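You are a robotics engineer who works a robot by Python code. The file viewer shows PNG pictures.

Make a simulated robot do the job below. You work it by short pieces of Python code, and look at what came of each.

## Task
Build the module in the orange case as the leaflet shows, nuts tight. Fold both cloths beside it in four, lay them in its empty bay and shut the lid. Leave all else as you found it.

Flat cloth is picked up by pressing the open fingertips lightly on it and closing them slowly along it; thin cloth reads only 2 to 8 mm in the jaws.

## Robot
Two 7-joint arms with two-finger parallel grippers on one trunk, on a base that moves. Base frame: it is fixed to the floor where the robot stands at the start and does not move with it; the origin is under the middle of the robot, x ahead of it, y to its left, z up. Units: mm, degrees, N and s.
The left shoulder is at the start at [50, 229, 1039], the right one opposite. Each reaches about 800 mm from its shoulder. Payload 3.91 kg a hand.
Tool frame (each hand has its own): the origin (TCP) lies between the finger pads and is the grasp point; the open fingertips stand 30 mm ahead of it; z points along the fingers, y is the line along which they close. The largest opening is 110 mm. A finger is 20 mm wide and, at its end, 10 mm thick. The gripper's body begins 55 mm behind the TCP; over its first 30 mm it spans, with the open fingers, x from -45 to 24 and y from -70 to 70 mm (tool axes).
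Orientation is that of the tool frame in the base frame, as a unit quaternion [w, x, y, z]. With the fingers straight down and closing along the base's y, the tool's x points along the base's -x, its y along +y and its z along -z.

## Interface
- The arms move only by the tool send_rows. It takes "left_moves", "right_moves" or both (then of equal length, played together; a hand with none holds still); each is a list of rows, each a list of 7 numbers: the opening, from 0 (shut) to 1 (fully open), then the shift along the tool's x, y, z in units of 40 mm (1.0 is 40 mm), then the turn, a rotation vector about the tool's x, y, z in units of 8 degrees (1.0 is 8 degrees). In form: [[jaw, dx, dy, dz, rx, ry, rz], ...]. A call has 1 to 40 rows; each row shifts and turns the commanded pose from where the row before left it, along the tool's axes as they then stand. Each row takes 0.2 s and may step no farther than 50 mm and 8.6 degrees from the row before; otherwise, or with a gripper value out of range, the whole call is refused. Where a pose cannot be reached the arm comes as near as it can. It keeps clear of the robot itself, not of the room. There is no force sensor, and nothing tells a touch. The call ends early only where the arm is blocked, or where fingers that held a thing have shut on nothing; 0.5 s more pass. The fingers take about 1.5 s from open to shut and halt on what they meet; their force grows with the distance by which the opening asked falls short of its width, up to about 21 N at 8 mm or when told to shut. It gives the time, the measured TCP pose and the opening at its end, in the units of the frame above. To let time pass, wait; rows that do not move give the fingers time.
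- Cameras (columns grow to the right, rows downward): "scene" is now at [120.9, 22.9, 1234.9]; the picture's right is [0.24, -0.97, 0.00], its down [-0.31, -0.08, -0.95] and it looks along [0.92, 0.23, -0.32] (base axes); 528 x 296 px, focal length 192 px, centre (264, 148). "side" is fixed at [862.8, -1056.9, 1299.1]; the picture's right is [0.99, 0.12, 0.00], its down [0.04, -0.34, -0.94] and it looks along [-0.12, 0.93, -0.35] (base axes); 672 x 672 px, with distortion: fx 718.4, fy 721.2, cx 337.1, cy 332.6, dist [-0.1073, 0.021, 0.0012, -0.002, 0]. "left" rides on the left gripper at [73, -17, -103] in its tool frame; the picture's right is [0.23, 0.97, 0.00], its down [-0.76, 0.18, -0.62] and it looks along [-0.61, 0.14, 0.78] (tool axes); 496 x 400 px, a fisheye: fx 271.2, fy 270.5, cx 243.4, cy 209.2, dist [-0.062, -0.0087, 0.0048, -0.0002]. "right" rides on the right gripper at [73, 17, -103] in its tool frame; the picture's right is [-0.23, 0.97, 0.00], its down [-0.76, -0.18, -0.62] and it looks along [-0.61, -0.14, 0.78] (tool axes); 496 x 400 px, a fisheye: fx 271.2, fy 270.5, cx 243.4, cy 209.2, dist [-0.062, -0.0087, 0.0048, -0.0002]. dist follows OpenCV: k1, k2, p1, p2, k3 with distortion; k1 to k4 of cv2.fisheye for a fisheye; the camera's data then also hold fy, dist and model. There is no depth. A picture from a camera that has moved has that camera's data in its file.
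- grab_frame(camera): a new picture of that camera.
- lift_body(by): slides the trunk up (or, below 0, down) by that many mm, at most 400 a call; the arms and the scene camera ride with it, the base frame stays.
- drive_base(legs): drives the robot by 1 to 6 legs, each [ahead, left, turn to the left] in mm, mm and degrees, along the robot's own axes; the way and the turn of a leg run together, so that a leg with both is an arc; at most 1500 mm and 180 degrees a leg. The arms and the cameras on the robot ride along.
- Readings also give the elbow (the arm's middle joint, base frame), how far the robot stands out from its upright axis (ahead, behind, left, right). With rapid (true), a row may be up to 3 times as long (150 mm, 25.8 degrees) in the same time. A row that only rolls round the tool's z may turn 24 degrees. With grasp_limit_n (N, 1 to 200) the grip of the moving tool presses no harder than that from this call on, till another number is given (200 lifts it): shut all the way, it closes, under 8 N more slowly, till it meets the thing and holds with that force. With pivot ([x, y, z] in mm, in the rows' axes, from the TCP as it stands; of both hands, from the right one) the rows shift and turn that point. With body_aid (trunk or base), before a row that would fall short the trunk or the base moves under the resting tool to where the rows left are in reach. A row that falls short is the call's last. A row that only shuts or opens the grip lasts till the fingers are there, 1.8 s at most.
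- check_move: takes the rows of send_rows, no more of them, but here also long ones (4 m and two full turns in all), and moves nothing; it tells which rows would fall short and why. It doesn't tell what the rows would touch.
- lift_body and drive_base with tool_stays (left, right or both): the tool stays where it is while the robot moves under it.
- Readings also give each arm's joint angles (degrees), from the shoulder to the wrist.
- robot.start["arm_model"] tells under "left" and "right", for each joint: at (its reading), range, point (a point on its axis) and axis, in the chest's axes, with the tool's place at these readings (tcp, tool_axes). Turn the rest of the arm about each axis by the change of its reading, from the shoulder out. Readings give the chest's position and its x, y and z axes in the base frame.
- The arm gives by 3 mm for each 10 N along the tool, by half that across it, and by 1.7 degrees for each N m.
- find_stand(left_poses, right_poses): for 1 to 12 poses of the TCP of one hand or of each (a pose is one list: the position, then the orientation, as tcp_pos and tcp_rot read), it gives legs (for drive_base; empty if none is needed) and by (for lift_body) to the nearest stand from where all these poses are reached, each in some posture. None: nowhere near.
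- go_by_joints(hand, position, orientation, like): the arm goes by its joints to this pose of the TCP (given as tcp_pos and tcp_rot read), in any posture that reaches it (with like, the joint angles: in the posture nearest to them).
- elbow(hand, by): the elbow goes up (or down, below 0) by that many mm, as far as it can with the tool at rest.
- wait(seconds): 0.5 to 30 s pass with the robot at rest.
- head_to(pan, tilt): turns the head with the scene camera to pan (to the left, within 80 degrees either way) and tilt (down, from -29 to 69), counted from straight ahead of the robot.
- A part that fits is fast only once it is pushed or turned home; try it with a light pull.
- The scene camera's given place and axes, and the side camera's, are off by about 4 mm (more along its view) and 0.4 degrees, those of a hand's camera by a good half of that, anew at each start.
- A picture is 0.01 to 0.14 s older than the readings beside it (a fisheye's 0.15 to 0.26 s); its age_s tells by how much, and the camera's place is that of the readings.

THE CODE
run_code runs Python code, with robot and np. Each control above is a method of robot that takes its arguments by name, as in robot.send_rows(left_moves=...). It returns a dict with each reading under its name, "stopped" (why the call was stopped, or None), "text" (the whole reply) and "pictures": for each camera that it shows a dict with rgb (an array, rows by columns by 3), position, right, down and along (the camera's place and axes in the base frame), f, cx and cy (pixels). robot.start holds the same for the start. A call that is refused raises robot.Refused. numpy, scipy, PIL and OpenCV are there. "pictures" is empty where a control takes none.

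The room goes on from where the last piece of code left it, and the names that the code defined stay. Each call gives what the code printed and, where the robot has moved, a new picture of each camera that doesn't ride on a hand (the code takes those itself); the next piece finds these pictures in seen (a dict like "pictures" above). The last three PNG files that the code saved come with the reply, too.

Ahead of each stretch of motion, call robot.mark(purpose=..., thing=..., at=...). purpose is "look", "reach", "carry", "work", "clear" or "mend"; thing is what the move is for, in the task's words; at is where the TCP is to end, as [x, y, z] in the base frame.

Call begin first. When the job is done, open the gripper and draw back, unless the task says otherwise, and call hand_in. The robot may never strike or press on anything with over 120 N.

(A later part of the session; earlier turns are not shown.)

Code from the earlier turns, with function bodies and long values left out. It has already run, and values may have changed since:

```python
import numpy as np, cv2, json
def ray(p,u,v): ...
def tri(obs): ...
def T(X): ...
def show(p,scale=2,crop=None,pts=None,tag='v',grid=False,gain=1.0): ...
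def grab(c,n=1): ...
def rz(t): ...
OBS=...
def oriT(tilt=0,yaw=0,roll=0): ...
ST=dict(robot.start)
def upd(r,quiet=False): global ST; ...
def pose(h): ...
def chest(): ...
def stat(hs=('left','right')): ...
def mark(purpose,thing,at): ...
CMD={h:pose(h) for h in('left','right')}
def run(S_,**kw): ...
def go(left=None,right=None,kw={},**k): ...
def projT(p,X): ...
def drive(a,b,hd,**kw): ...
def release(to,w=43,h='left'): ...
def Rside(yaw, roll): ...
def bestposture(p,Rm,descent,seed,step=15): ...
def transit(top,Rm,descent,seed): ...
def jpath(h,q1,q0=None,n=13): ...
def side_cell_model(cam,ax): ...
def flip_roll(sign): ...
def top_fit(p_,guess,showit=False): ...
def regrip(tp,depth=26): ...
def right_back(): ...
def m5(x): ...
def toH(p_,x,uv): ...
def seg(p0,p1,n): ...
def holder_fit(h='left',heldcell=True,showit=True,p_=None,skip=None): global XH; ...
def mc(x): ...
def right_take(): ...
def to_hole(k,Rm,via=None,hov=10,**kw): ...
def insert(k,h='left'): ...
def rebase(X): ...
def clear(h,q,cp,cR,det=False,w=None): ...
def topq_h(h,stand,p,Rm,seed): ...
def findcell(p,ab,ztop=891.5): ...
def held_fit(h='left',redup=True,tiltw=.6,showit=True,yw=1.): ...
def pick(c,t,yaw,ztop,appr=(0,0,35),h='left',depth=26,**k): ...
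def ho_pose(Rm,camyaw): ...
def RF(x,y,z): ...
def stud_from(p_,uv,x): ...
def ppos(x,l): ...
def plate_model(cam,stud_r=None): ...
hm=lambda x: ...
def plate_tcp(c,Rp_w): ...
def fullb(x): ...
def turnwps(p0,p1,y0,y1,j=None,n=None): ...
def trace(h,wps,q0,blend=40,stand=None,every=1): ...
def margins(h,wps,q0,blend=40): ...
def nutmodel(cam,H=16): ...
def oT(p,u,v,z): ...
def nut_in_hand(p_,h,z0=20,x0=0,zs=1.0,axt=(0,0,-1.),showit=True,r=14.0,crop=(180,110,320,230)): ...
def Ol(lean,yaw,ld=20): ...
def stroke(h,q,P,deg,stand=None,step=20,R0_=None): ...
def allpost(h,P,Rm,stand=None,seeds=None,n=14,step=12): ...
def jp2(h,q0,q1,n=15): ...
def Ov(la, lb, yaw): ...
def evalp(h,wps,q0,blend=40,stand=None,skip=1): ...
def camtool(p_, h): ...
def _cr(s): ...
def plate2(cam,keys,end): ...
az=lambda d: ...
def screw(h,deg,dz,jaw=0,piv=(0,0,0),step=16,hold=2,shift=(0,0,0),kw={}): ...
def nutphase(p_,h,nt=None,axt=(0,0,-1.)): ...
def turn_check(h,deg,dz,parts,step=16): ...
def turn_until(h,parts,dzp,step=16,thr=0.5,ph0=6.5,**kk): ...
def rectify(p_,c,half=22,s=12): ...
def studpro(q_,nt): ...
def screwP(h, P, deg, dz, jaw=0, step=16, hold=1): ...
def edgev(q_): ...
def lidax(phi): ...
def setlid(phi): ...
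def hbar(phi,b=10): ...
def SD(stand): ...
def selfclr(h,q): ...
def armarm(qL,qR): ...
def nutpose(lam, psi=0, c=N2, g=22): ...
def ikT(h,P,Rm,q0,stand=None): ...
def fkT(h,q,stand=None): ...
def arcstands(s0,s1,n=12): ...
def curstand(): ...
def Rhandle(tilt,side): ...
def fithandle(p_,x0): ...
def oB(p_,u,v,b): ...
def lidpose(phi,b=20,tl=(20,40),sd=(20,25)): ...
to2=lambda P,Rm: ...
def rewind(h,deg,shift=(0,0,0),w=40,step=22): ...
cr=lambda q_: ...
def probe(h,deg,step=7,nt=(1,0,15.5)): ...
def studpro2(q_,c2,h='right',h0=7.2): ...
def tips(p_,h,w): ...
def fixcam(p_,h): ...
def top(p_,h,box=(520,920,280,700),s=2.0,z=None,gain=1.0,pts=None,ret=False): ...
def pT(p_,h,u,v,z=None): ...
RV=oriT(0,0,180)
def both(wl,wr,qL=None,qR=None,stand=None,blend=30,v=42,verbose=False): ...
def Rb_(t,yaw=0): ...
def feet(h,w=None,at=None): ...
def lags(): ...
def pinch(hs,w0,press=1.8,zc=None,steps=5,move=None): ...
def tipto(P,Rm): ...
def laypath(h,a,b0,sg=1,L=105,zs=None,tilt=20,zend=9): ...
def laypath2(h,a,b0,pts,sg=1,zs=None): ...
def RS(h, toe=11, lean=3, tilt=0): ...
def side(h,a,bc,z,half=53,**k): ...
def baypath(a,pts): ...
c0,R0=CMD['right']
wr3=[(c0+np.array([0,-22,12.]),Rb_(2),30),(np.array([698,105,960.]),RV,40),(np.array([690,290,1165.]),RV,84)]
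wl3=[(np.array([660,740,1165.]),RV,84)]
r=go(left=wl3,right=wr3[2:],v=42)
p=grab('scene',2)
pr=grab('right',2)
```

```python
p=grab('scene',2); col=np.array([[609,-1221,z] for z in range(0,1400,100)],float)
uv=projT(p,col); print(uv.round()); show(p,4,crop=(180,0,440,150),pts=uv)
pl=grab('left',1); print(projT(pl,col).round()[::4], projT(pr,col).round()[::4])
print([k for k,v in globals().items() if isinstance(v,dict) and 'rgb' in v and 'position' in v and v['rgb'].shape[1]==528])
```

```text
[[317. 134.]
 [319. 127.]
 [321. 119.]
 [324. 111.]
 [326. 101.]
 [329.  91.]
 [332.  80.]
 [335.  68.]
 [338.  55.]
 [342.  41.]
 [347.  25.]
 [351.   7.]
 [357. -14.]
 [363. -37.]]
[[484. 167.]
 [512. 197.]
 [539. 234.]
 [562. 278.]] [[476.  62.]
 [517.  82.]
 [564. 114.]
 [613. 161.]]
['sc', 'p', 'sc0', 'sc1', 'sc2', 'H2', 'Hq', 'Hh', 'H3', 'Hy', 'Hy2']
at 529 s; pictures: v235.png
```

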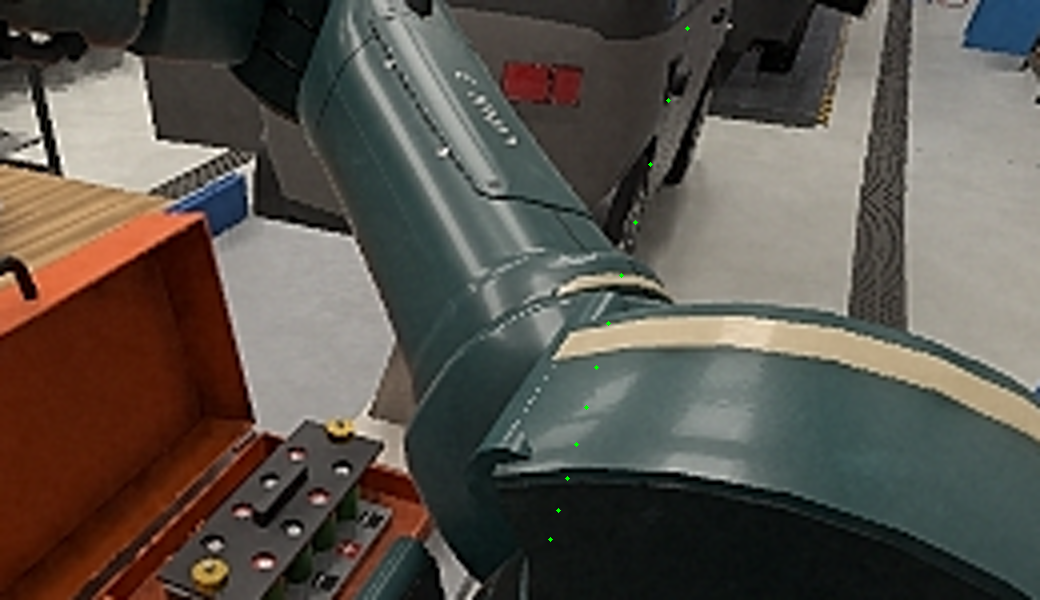

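```python
mark('reach','red cloth',[690,-937,1165])
r=drive(331,-780,0); print(r.get('stopped'))
upd(robot.head_to(pan=0,tilt=52)); stat()
p=grab('scene',4); pr=grab('right',4); ps_=grab('side',2)
show(p,6,crop=(190,110,350,230),grid=20,gain=1.2)
top(p,'right',box=(620,940,-920,-600),s=2.8,gain=1.2)
top(pr,'right',box=(620,940,-920,-600),s=2.8,gain=1.2); Hr0=(p,pr,ps_)
```

```text
STOPPED: stopped in leg 1: the robot was blocked (the scanner: something stands in the base's way); the commanded pose is now the measured one
clock: 543.3
left_tcp_pos: [718.8, -199.3, 1164.2]
left_tcp_rot: [-0.002, 0.994, 0.113, -0.002]
left_width: 84.1
left_joint angles: [134.3, 71.0, -107.8, 123.7, -64.7, 102.7, 53.6]
left_elbow: [486.9, -24.1, 1281.0]
right_tcp_pos: [847.4, -631.7, 1164.3]
right_tcp_rot: [0.003, 0.994, 0.112, 0.0]
right_width: 84.8
right_joint angles: [113.9, 45.0, -87.4, 117.3, -65.9, 99.5, 74.4]
right_elbow: [814.1, -924.1, 1298.1]
trunk travel left (down, up): [-423.0, 80.0]
robot x, y, heading: [463.3, -558.8, 12.4]
stands out: [460.0, 300.0, 580.0, 490.0]
chest position: [463.2, -557.6, 1202.5]
chest axes: [[0.976, 0.2177, 0.0], [-0.2177, 0.976, 0.0], [0.0, 0.0, 1.0]]
head pan, tilt: [-62.0, 46.0]
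stopped in leg 1: the robot was blocked (the scanner: something stands in the base's way); the commanded pose is now the measured one
stopped in leg 1: the robot was blocked (the scanner: something stands in the base's way); the commanded pose is now the measured one
t 545.0 chest [ 329.   -645.93 1202.5 ] hd -0.3 out [460.0, 300.0, 580.0, 490.0]
left [ 657.22 -352.83 1164.2 ] w 84.1 z [  -0.    0. -100.] x [100.   0.  -0.] q [ 134.   71. -108.  124.  -65.  103.   54.] elb [ 470. -131. 1281.] clr 71 ('leaf', 'finger')
right [ 687.44 -802.84 1164.3 ] w 84.8 z [  -0.   -1. -100.] x [100.   0.  -0.] q [114.  45. -87. 117. -66. 100.  74.] elb [  591. -1081.  1298.] clr 62 ('leaf', 'finger')
at 545 s; pictures: scene, side, v236.png, v237.png, v238.png
```

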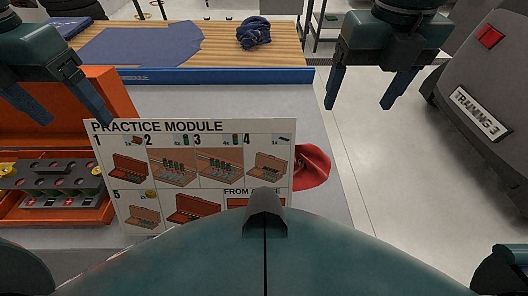

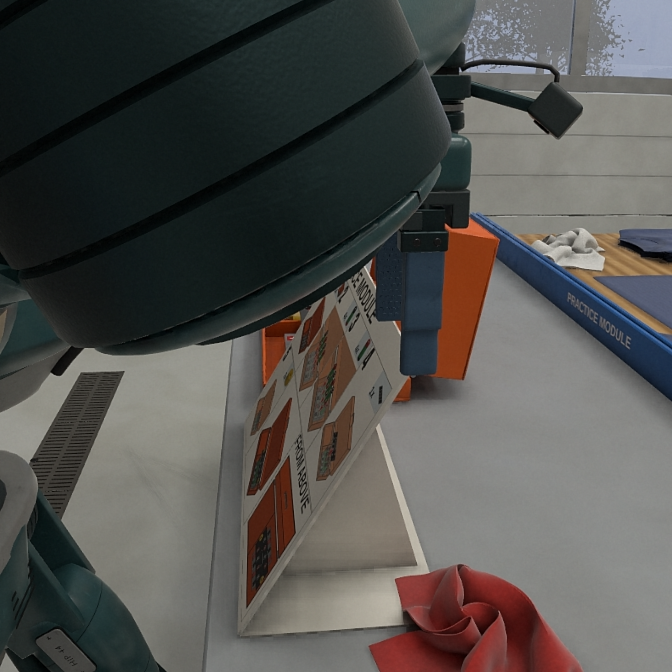

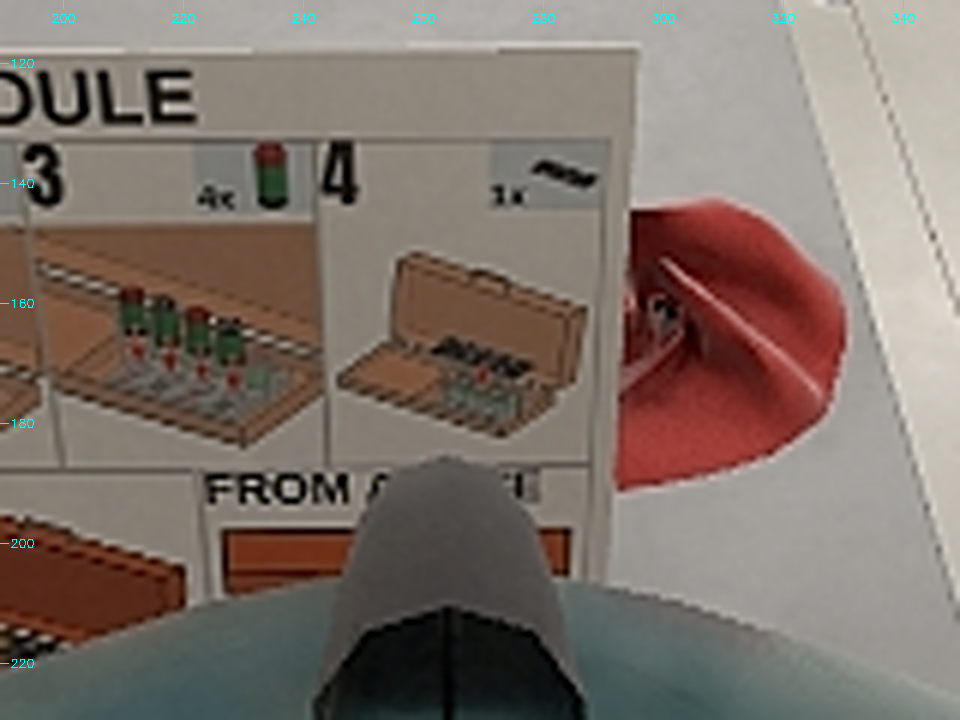

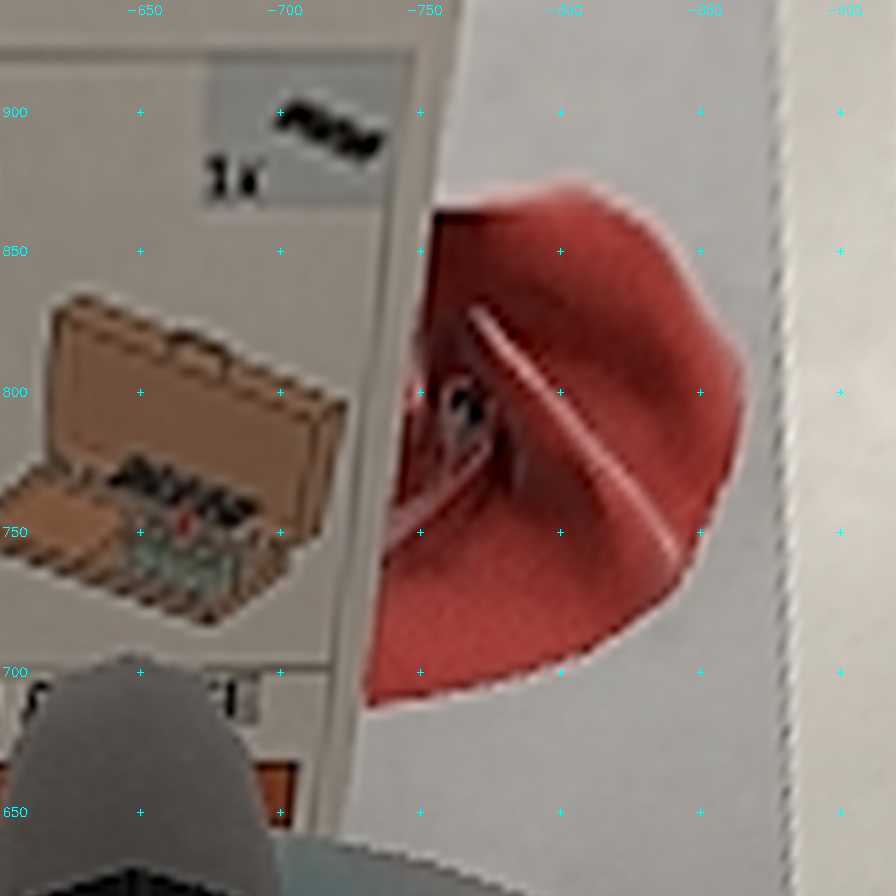

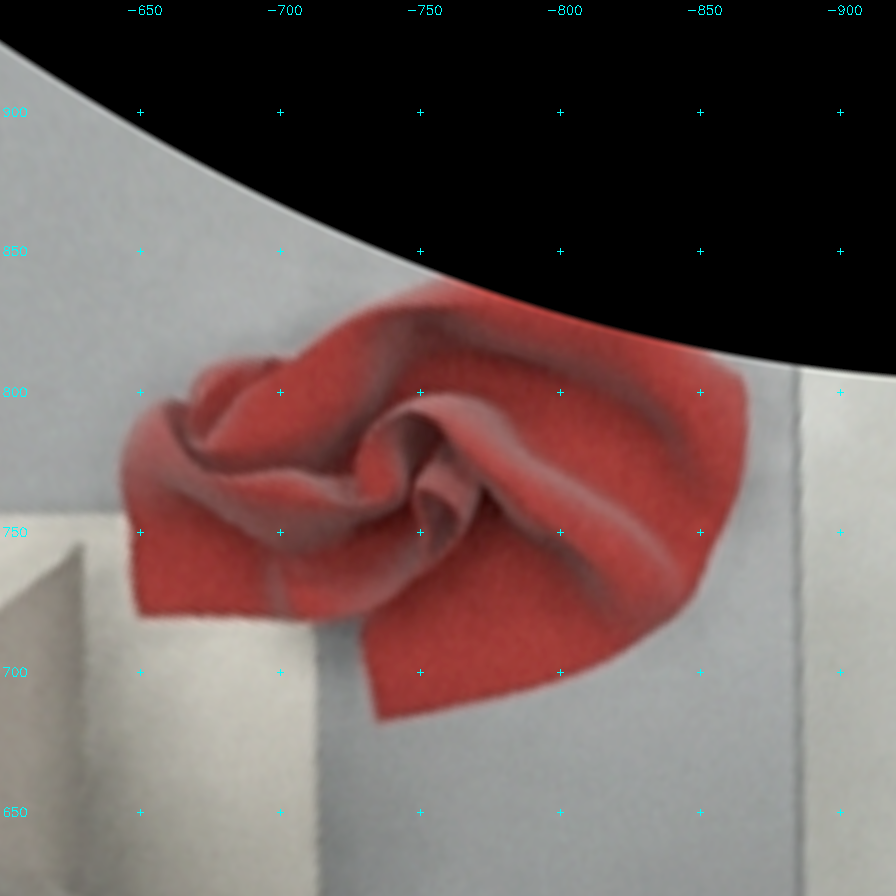

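```python
p,pr,ps_=Hr0
show(p,8,crop=(275,105,315,135),grid=5); show(ps_,6,crop=(385,340,445,400),grid=10)
for z in(1075,1085,1095): print(oT(fixcam(p,'right'),295.5,117.3,z).round(), oT(fixcam(p,'right'),84,118,z).round())
Rp=oriT(0,13,180); print(Rp.round(2))
Pc=np.array([708.8,-777,852.])
both(None,[(np.array([705,-835,1050.]),oriT(0,6,180),80),(np.array([708,-800,925.]),Rp,76),(Pc+[0,0,35],Rp,76),(Pc,Rp,76)])
```

```text
[ 729. -711. 1075.] [ 728. -281. 1075.]
[ 719. -709. 1085.] [ 717. -295. 1085.]
[ 708. -706. 1095.] [ 706. -308. 1095.]
[[ 0.97  0.22  0.  ]
 [ 0.22 -0.97  0.  ]
 [ 0.    0.   -1.  ]]
   left [ 134.   71. -108.  124.  -65.  103.   54.] {'e': 0.0, 'lim': 12.0, 'clr': (71, 'leaf', 'finger'), 'self': 209.0}
   right [  80.   37. -109.  110. -107.   70.   65.] {'e': 0.0, 'lim': 17.0, 'clr': (12, 'leaf', 18), 'self': 165.0}
   arms 286 rows 9
at 545 s; pictures: v239.png, v240.png
```

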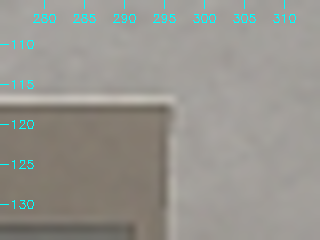

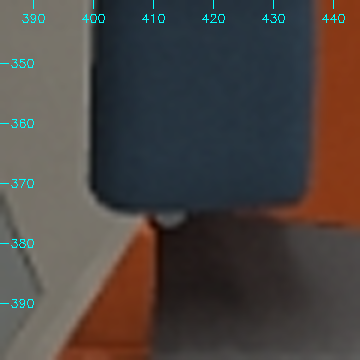

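```python
mark('reach','red cloth',[708,-792,925])
r=go(right=[(np.array([703,-822,1050.]),oriT(0,6,180),80),(np.array([708,-792,925.]),Rp,76)],v=38,blend=40); print(r.get('stopped')); stat(('right',))
pr=grab('right',4); show(pr,2,gain=1.2); top(pr,'right',box=(640,860,-880,-630),s=3.6,gain=1.2)
p=grab('side',2); show(p,1.3); print(pose('right')[0]-CMD['right'][0])
```

```text
None
t 546.9 chest [ 329.21 -646.39 1201.9 ] hd -0.3 out [480.0, 300.0, 580.0, 490.0]
right [ 707.98 -791.79  924.6 ] w 77.2 z [   0.   -0. -100.] x [97. 23. -0.] q [  88.   42. -105.  117.  -99.   76.   63.] elb [  620. -1070.  1189.] clr 19 ('leaf', 23)
[-0.02  0.21 -0.4 ]
at 547 s; pictures: scene, side, v241.png, v242.png, v243.png
```

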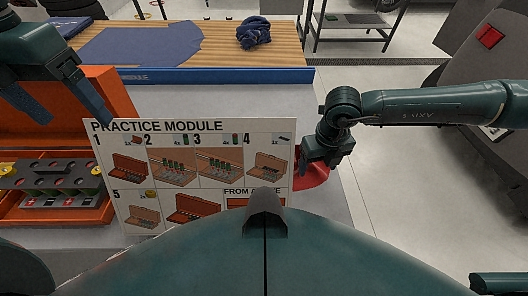

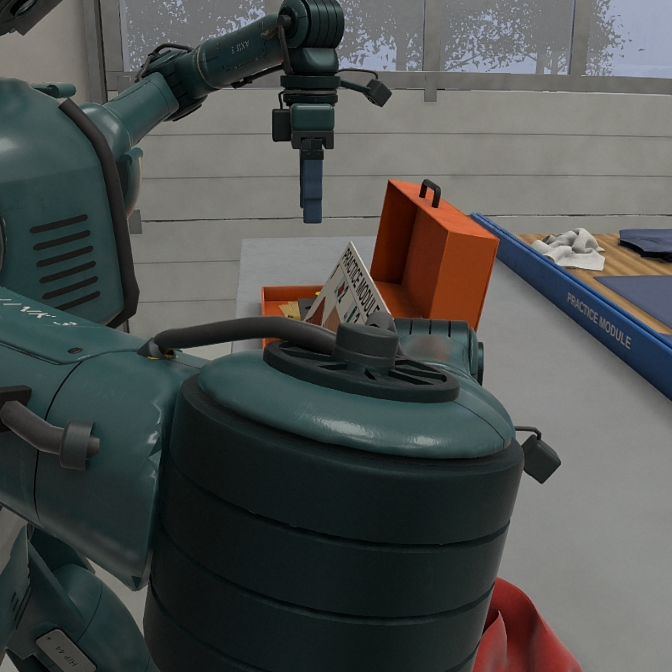

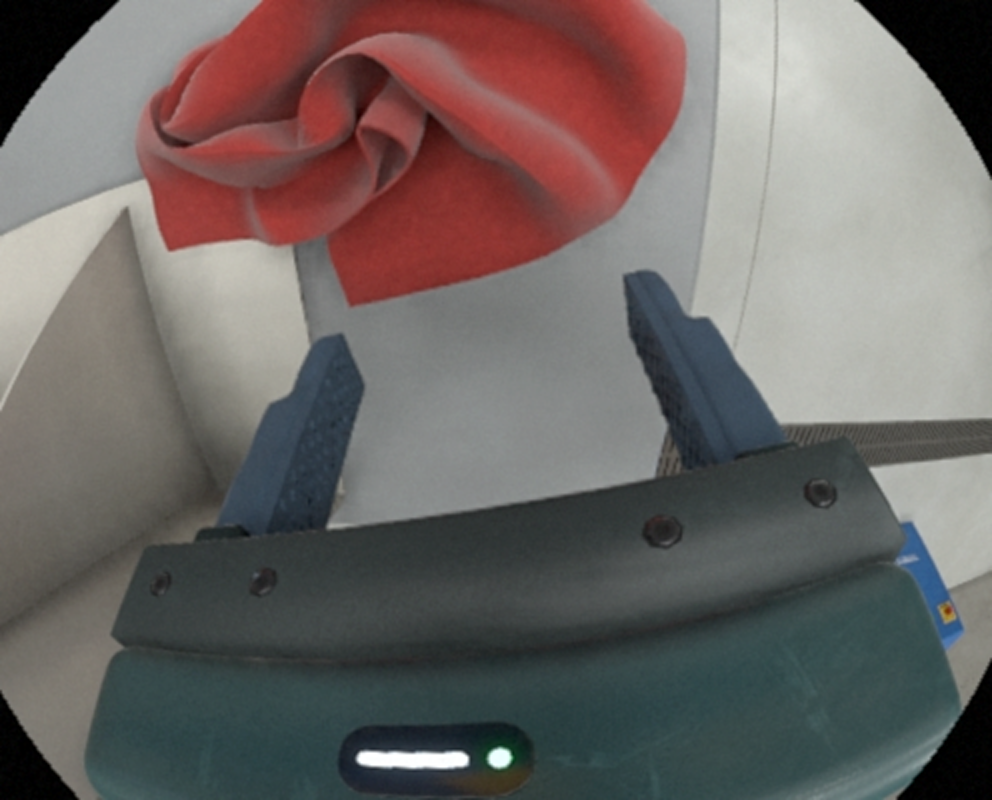

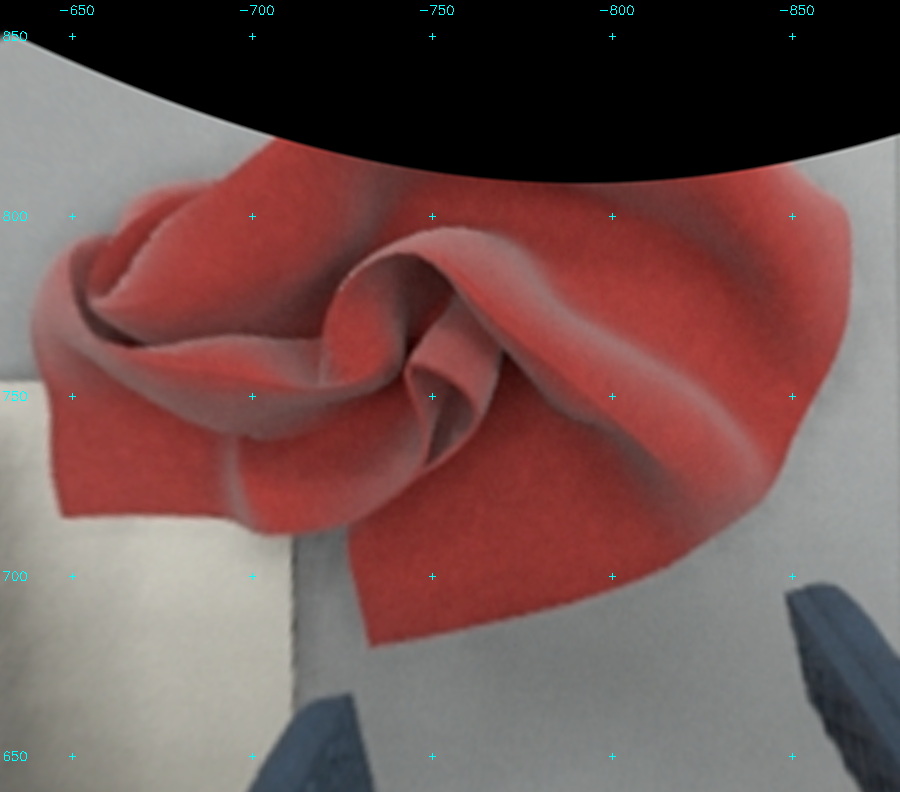

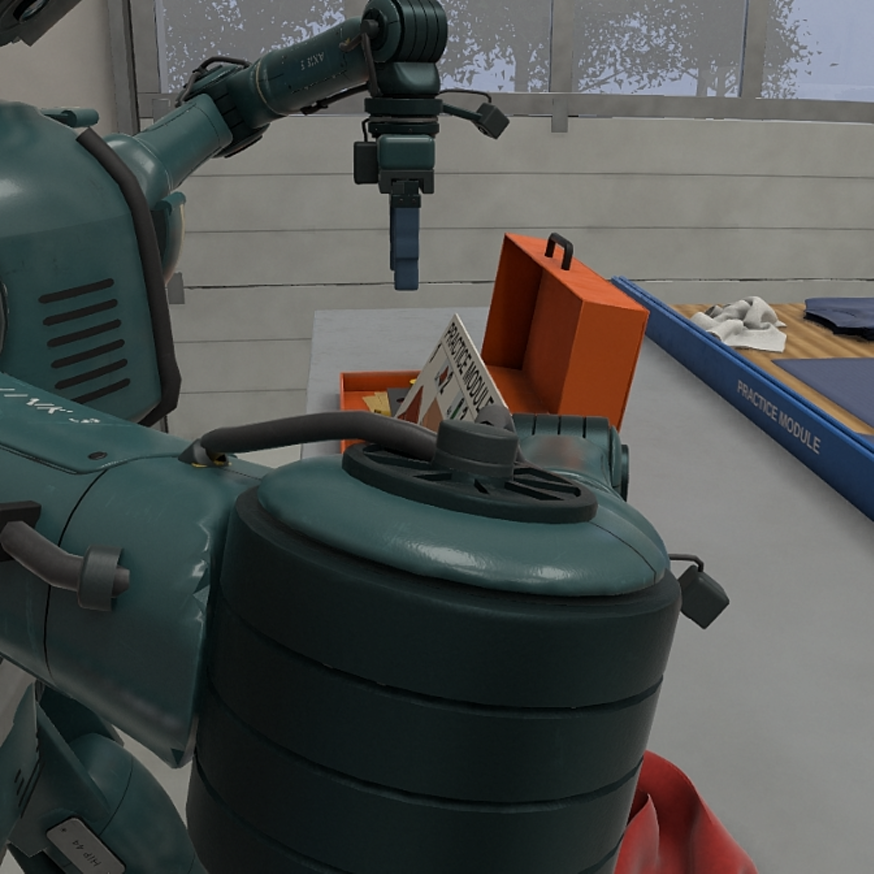

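```python
Rp=oriT(0,14,180); Pc=np.array([708.5,-776,851.])
mark('reach','red cloth',Pc)
r=go(right=[(Pc+[0,0,28],Rp,76),(Pc,Rp,76)],v=20,blend=10); print(r.get('stopped'),pose('right')[0]-CMD['right'][0])
pr=grab('right',3); show(pr,2,gain=1.2)
```

```text
None [0.44 0.7  0.2 ]
at 549 s; pictures: scene, side, v244.png
```

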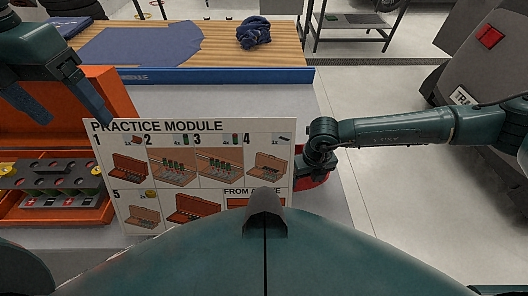

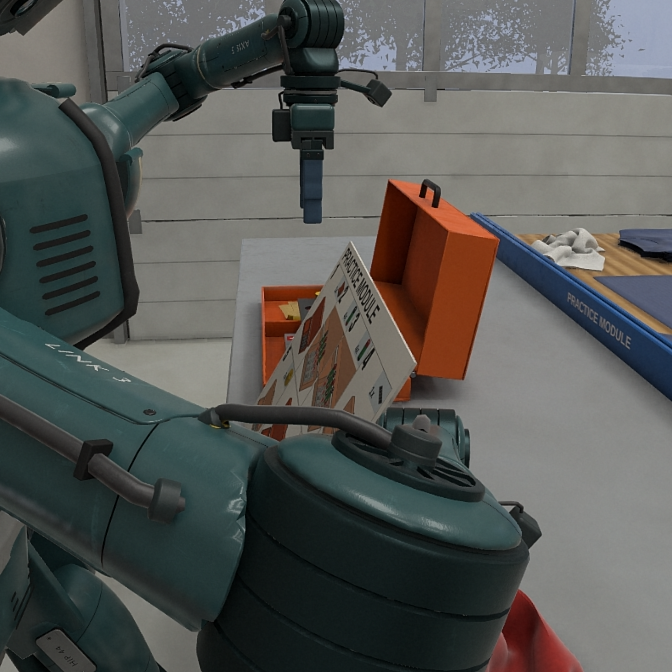

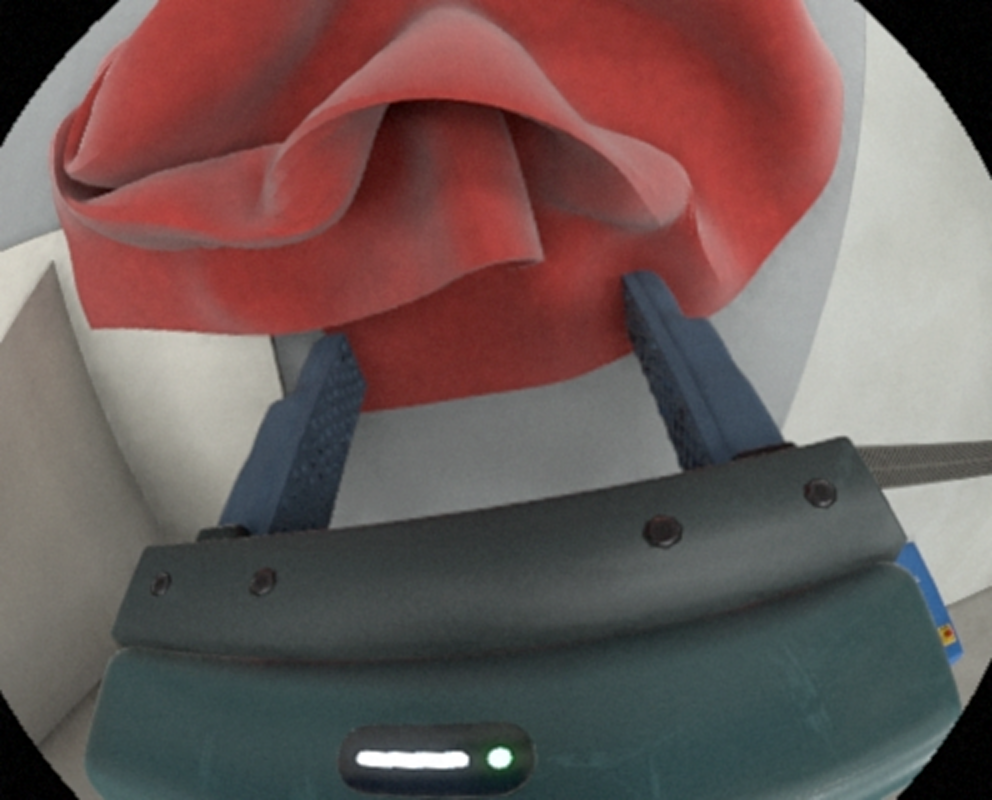

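```python
mark('work','red cloth',Pc)
c0=Pc+[0,0,-1.7]
r=run({'right':[(c0,Rp,w) for w in [76]+list(np.arange(70,11,-6))+[6,0,0]]})
print(r.get('stopped'),ST['right_width'],pose('right')[0]-CMD['right'][0])
pr=grab('right',3); show(pr,2,gain=1.2)
```

```text
right off by [0.63 0.66 1.6 ] 0.4 deg
None 5.8 [0.63 0.66 1.6 ]
at 559 s; pictures: scene, side, v245.png
```

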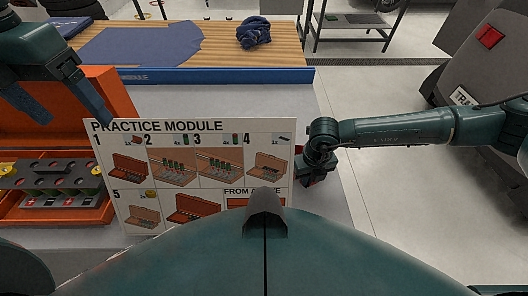

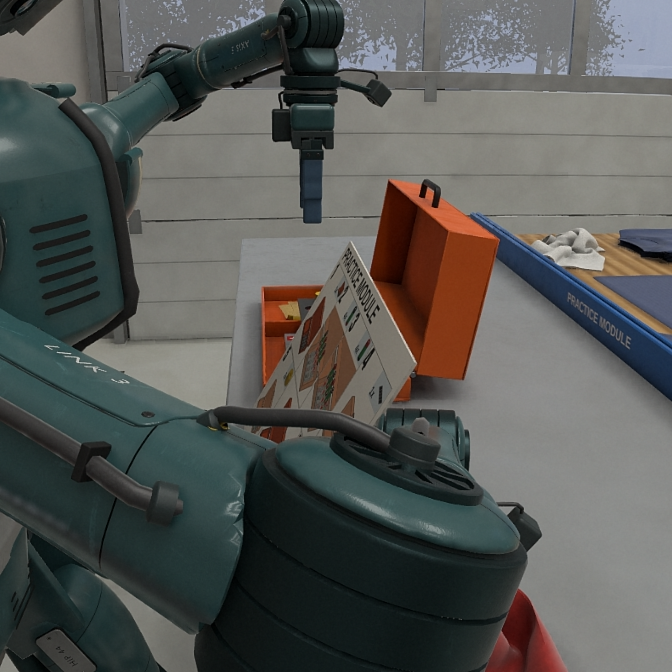

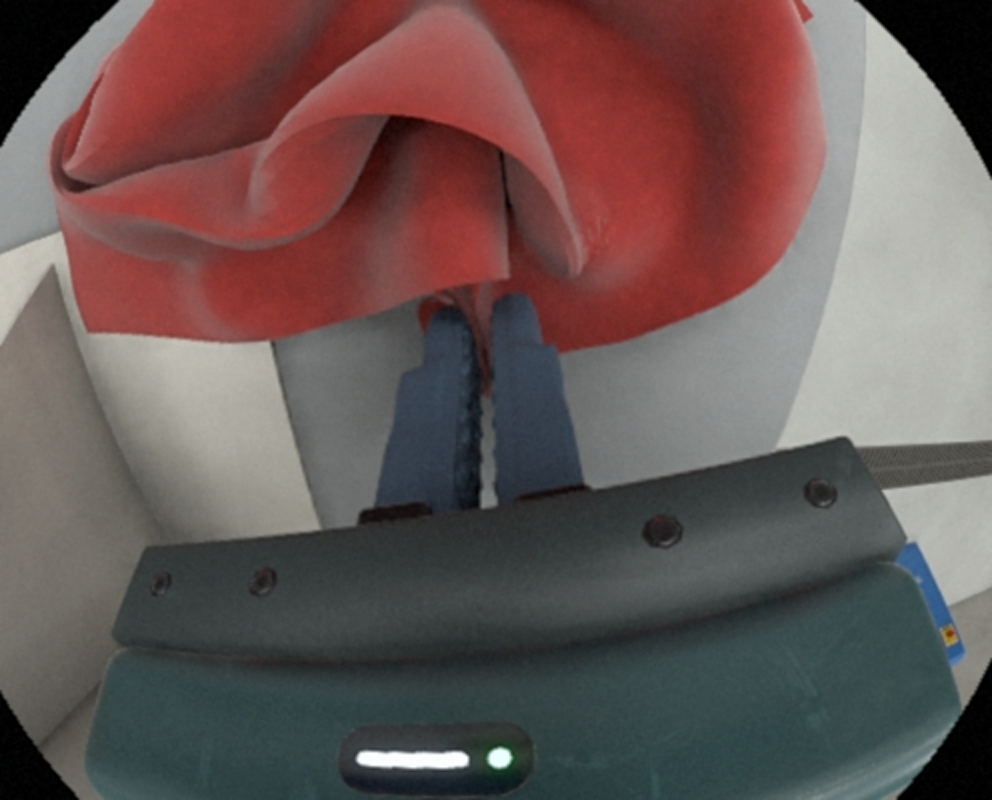

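```python
wr4=[(np.array([712,-795,920.]),Rp,0),(np.array([725,-825,1060.]),oriT(0,8,180),0),(np.array([680,-825,1235.]),RV,0)]
both(None,wr4)
mark('carry','red cloth',wr4[-1][0])
r=go(right=wr4,v=28,blend=40); print(r.get('stopped')); stat(('right',))
pr=grab('right',3); show(pr,2,gain=1.2)
p=grab('scene',3); show(p,4,crop=(240,0,480,240),gain=1.2)
```

```text
left [ 134.   71. -108.  124.  -65.  103.   54.] {'e': 0.0, 'lim': 12.0, 'clr': (71, 'leaf', 'finger'), 'self': 209.0}
   right [121.  46. -83. 111. -58. 108.  71.] {'e': 0.0, 'lim': 7.0, 'clr': (18, 'leaf', 18), 'self': 169.0}
   arms 286 rows 11
None
t 562.2 chest [ 329.13 -646.27 1202.9 ] hd -0.3 out [450.0, 300.0, 580.0, 500.0]
right [ 679.97 -825.04 1234.8 ] w 3.8 z [   0.    0. -100.] x [100.  -0.   0.] q [125.  47. -88. 111. -57. 106.  70.] elb [  564. -1088.  1333.] clr 148 ('leaf', 'finger')
at 565 s; pictures: scene, side, v246.png, v247.png
```

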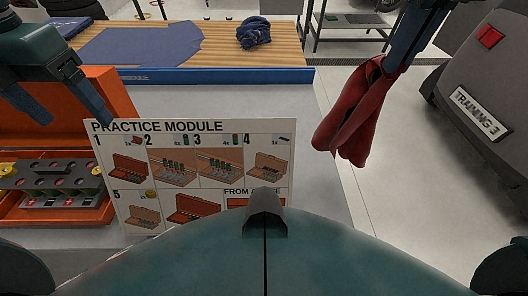

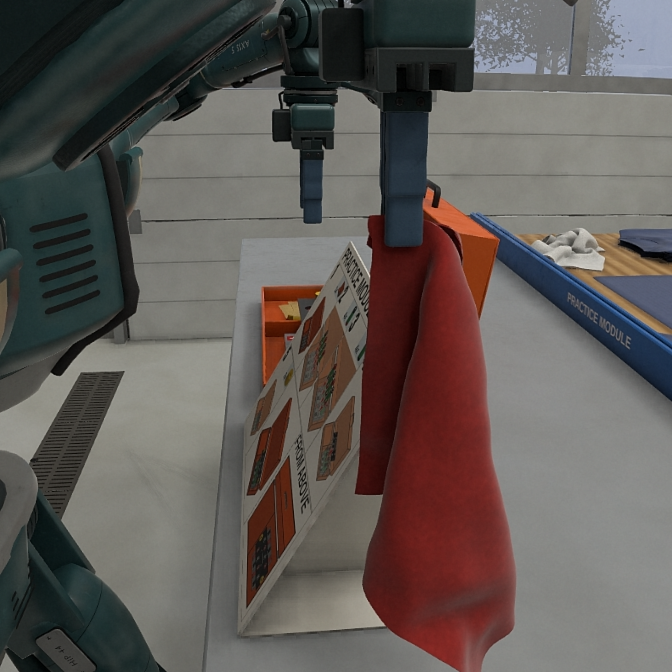

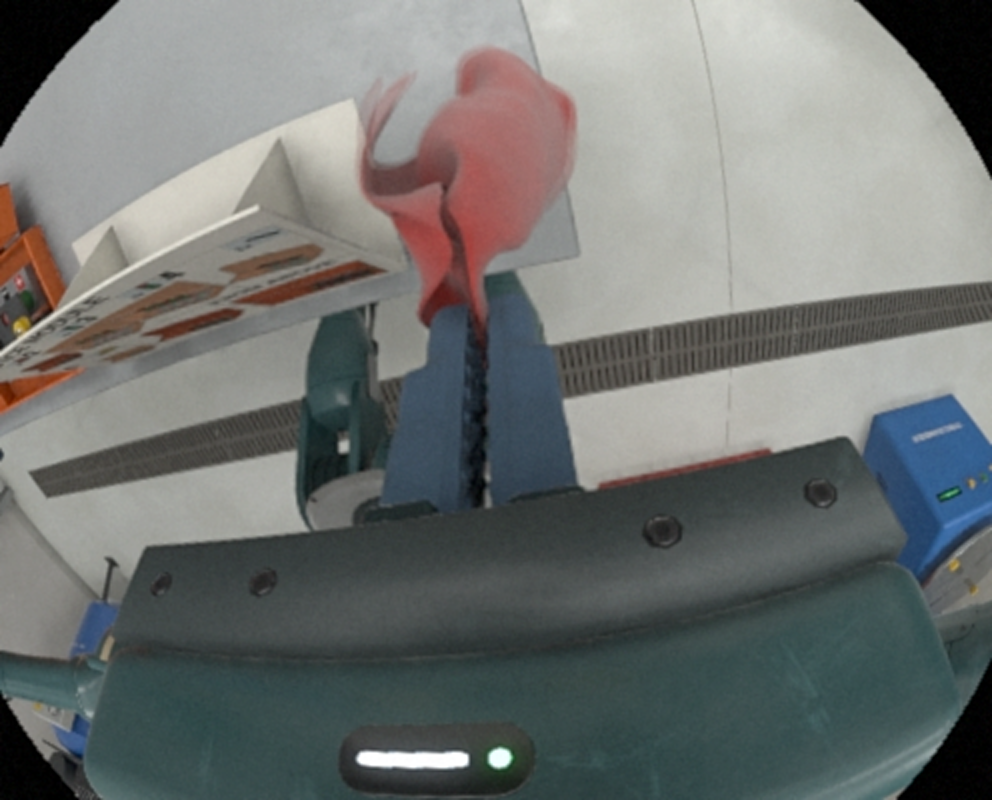

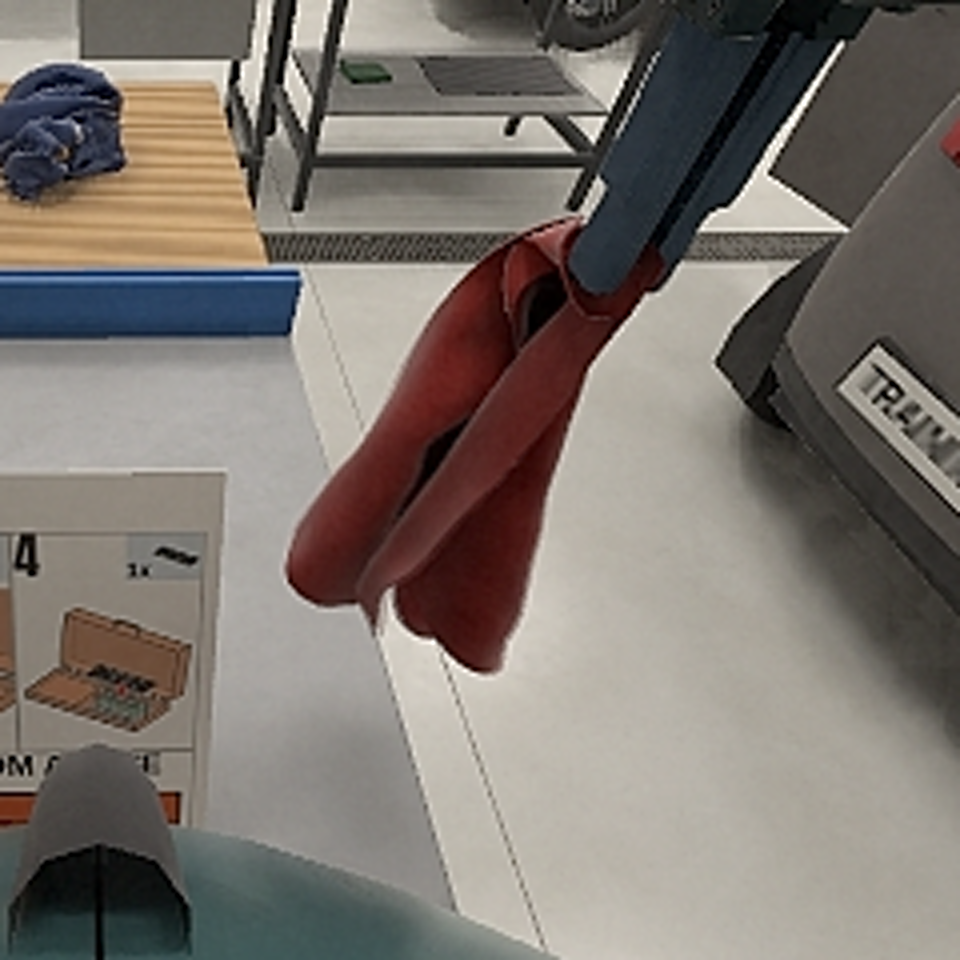

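```python
pr=grab('right',4); show(pr,4,crop=(150,0,330,190),grid=20,gain=1.2)
p=grab('scene',4); show(p,7,crop=(295,45,425,180),grid=20,gain=1.6)
ps_=grab('side',3); show(ps_,2,crop=(300,190,560,672),grid=20,gain=1.5)
pl=grab('left',2); print(projT(pl,np.array([[680,-825,1000.],[680,-825,900]])).round()); Hr1=(p,pr,ps_,pl)
```

```text
[[493. 188.]
 [466. 161.]]
at 565 s; pictures: v248.png, v249.png, v250.png
```

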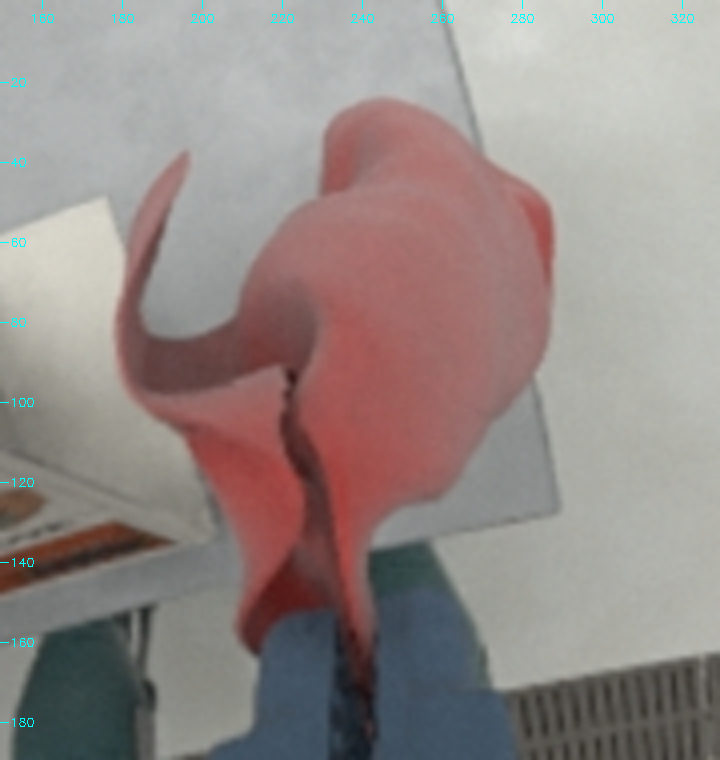

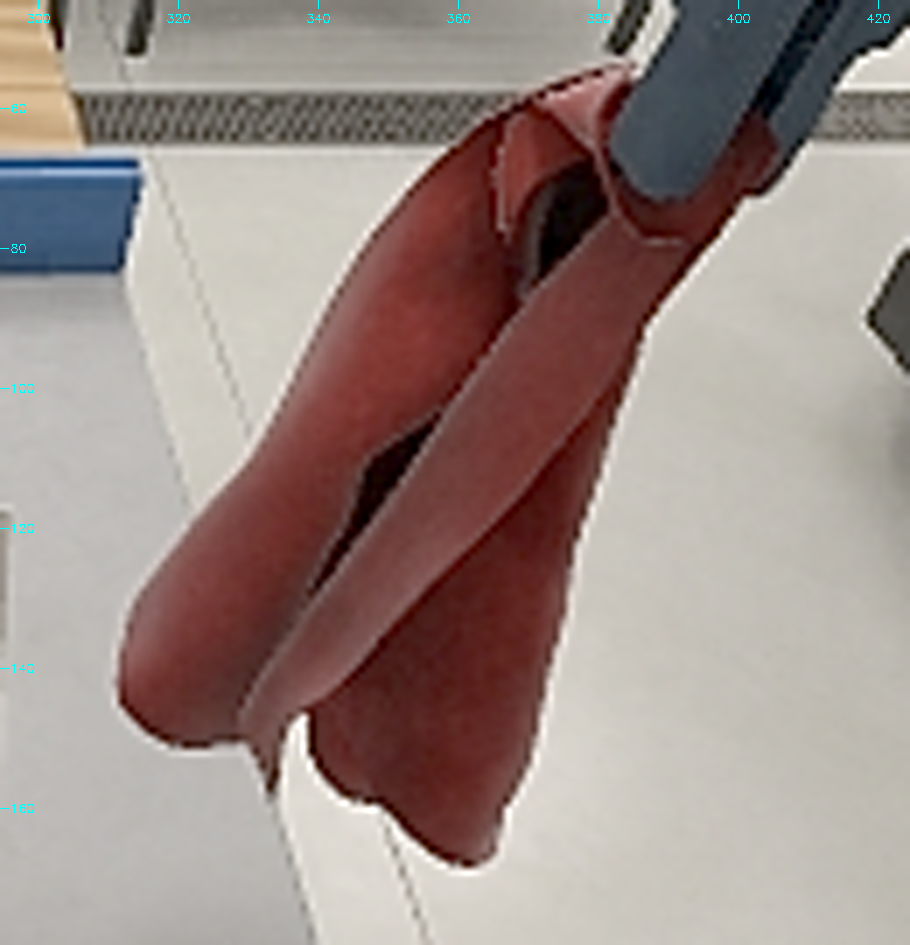

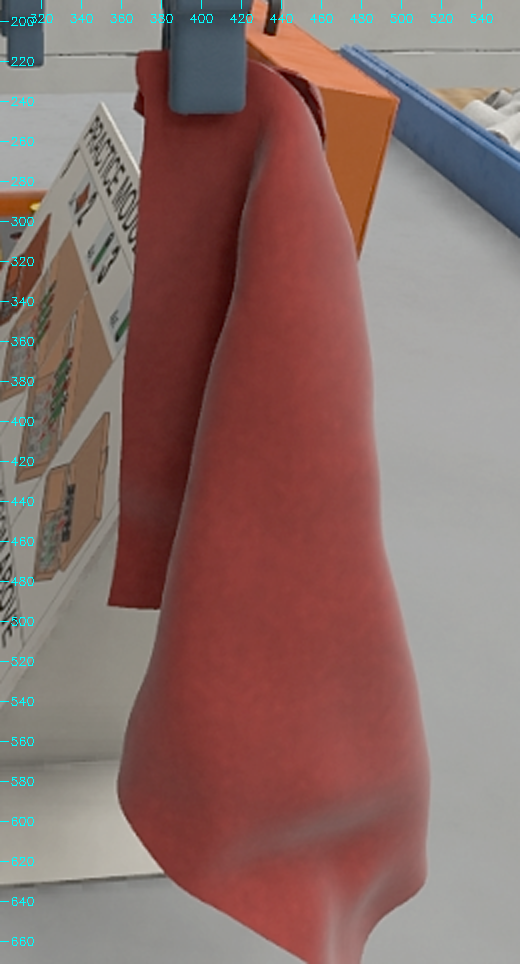

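```python
p,pr,ps_,pl=Hr1; pf=fixcam(p,'right'); prf=fixcam(pr,'right'); psf=fixcam(ps_,'right')
def tr(*o):
    X,e=tri(o); return T(X).round(),e
print('C3',tr((psf,353,492),(pf,333.3,158)))
print('low',tr((psf,470,672),(pf,361,168)))
print('C1?',tr((prf,196.5,37),(pf,311.5,141)),tr((prf,196.5,37),(pf,330,150)),tr((prf,196.5,37),(pf,333.3,158)))
o,d=ray(prf,196.5,37); X=np.array([T(o+d*t) for t in range(200,480,20)]); print(np.c_[X,projT(pf,X),projT(psf,X)].round())
o,d=ray(psf,353,492); X=np.array([T(o+d*t) for t in range(420,620,20)]); print(np.c_[X,projT(pf,X),projT(prf,X)].round())
show(pl,3,crop=(380,80,496,280),gain=1.3)
```

```text
C3 (array([ 664., -789., 1022.]), [1.0, 1.0])
low (array([ 712., -889.,  939.]), [16.5, 16.5])
C1? (array([ 765., -775.,  955.]), [3.4, 3.4]) (array([ 749., -797.,  962.]), [22.3, 22.3]) (array([ 742., -801.,  947.]), [31.6, 31.6])
[[ 757. -809. 1137.  350.   83.  506.  343.]
 [ 758. -805. 1117.  345.   91.  503.  370.]
 [ 758. -802. 1098.  340.   99.  500.  395.]
 [ 759. -799. 1078.  336.  107.  497.  420.]
 [ 760. -795. 1058.  331.  113.  494.  443.]
 [ 760. -792. 1039.  328.  120.  491.  466.]
 [ 761. -789. 1019.  324.  126.  488.  487.]
 [ 762. -786.  999.  321.  131.  486.  508.]
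 [ 762. -782.  979.  317.  136.  483.  528.]
 [ 763. -779.  960.  314.  141.  481.  547.]
 [ 764. -776.  940.  312.  146.  478.  565.]
 [ 764. -773.  920.  309.  150.  476.  582.]
 [ 765. -769.  900.  307.  154.  474.  599.]
 [ 766. -766.  881.  304.  158.  471.  615.]]
[[ 653. -866. 1072.  385.  147.  289.  118.]
 [ 656. -849. 1061.  373.  150.  272.  116.]
 [ 658. -833. 1050.  361.  153.  256.  114.]
 [ 660. -816. 1039.  350.  155.  240.  113.]
 [ 662. -799. 1029.  340.  158.  226.  112.]
 [ 664. -783. 1018.  330.  160.  213.  111.]
 [ 666. -766. 1007.  320.  162.  201.  110.]
 [ 668. -749.  996.  311.  164.  190.  110.]
 [ 670. -733.  985.  303.  166.  179.  109.]
 [ 672. -716.  974.  294.  168.  170.  109.]]
at 565 s; pictures: v251.png
```

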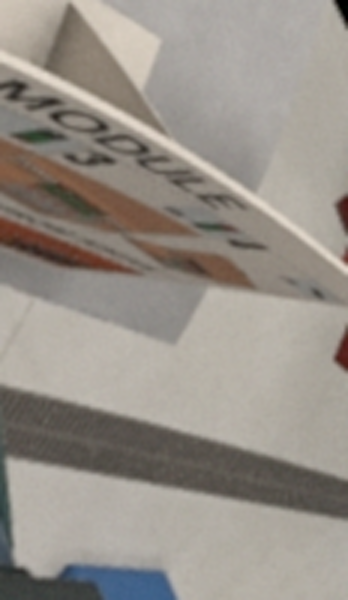

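```python
a0,b0=chest()[0][:2]; hd=np.degrees(np.arctan2(chest()[1][1,0],chest()[1][0,0]))
pts=[(a0,b0),(145,b0+15),(145,285),(331,520)]; Rh=rz(-np.radians(hd))[:2,:2]
legs=[[*map(float,Rh@(np.array(q)-np.array(p_))),0.] for p_,q in zip(pts,pts[1:])]; legs[-1][2]=float(-hd); print(np.round(legs))
mark('carry','red cloth',[680,341,1235])
r=upd(robot.drive_base(legs=legs)); print(r.get('stopped'))
for h in CMD: CMD[h]=pose(h)
stat(); pr=grab('right',1); show(pr,2,gain=1.2)
```

```text
[[-184.   14.    0.]
 [  -5.  916.    0.]
 [ 185.  236.    0.]]
None
t 577.1 chest [ 334.88  490.58 1202.7 ] hd -1.1 out [450.0, 300.0, 580.0, 500.0]
left [ 666.74  779.79 1164.1 ] w 84.1 z [  -0.    0. -100.] x [100.  -1.  -0.] q [ 134.   71. -108.  124.  -65.  103.   54.] elb [ 482. 1004. 1281.] clr 321 ('table', 0)
right [ 683.68  306.84 1234.8 ] w 3.8 z [   0.    0. -100.] x [100.  -1.   0.] q [124.  47. -88. 111. -57. 106.  70.] elb [ 565.   46. 1332.] clr 210 ('lid', 'finger')
at 578 s; pictures: scene, side, v252.png
```

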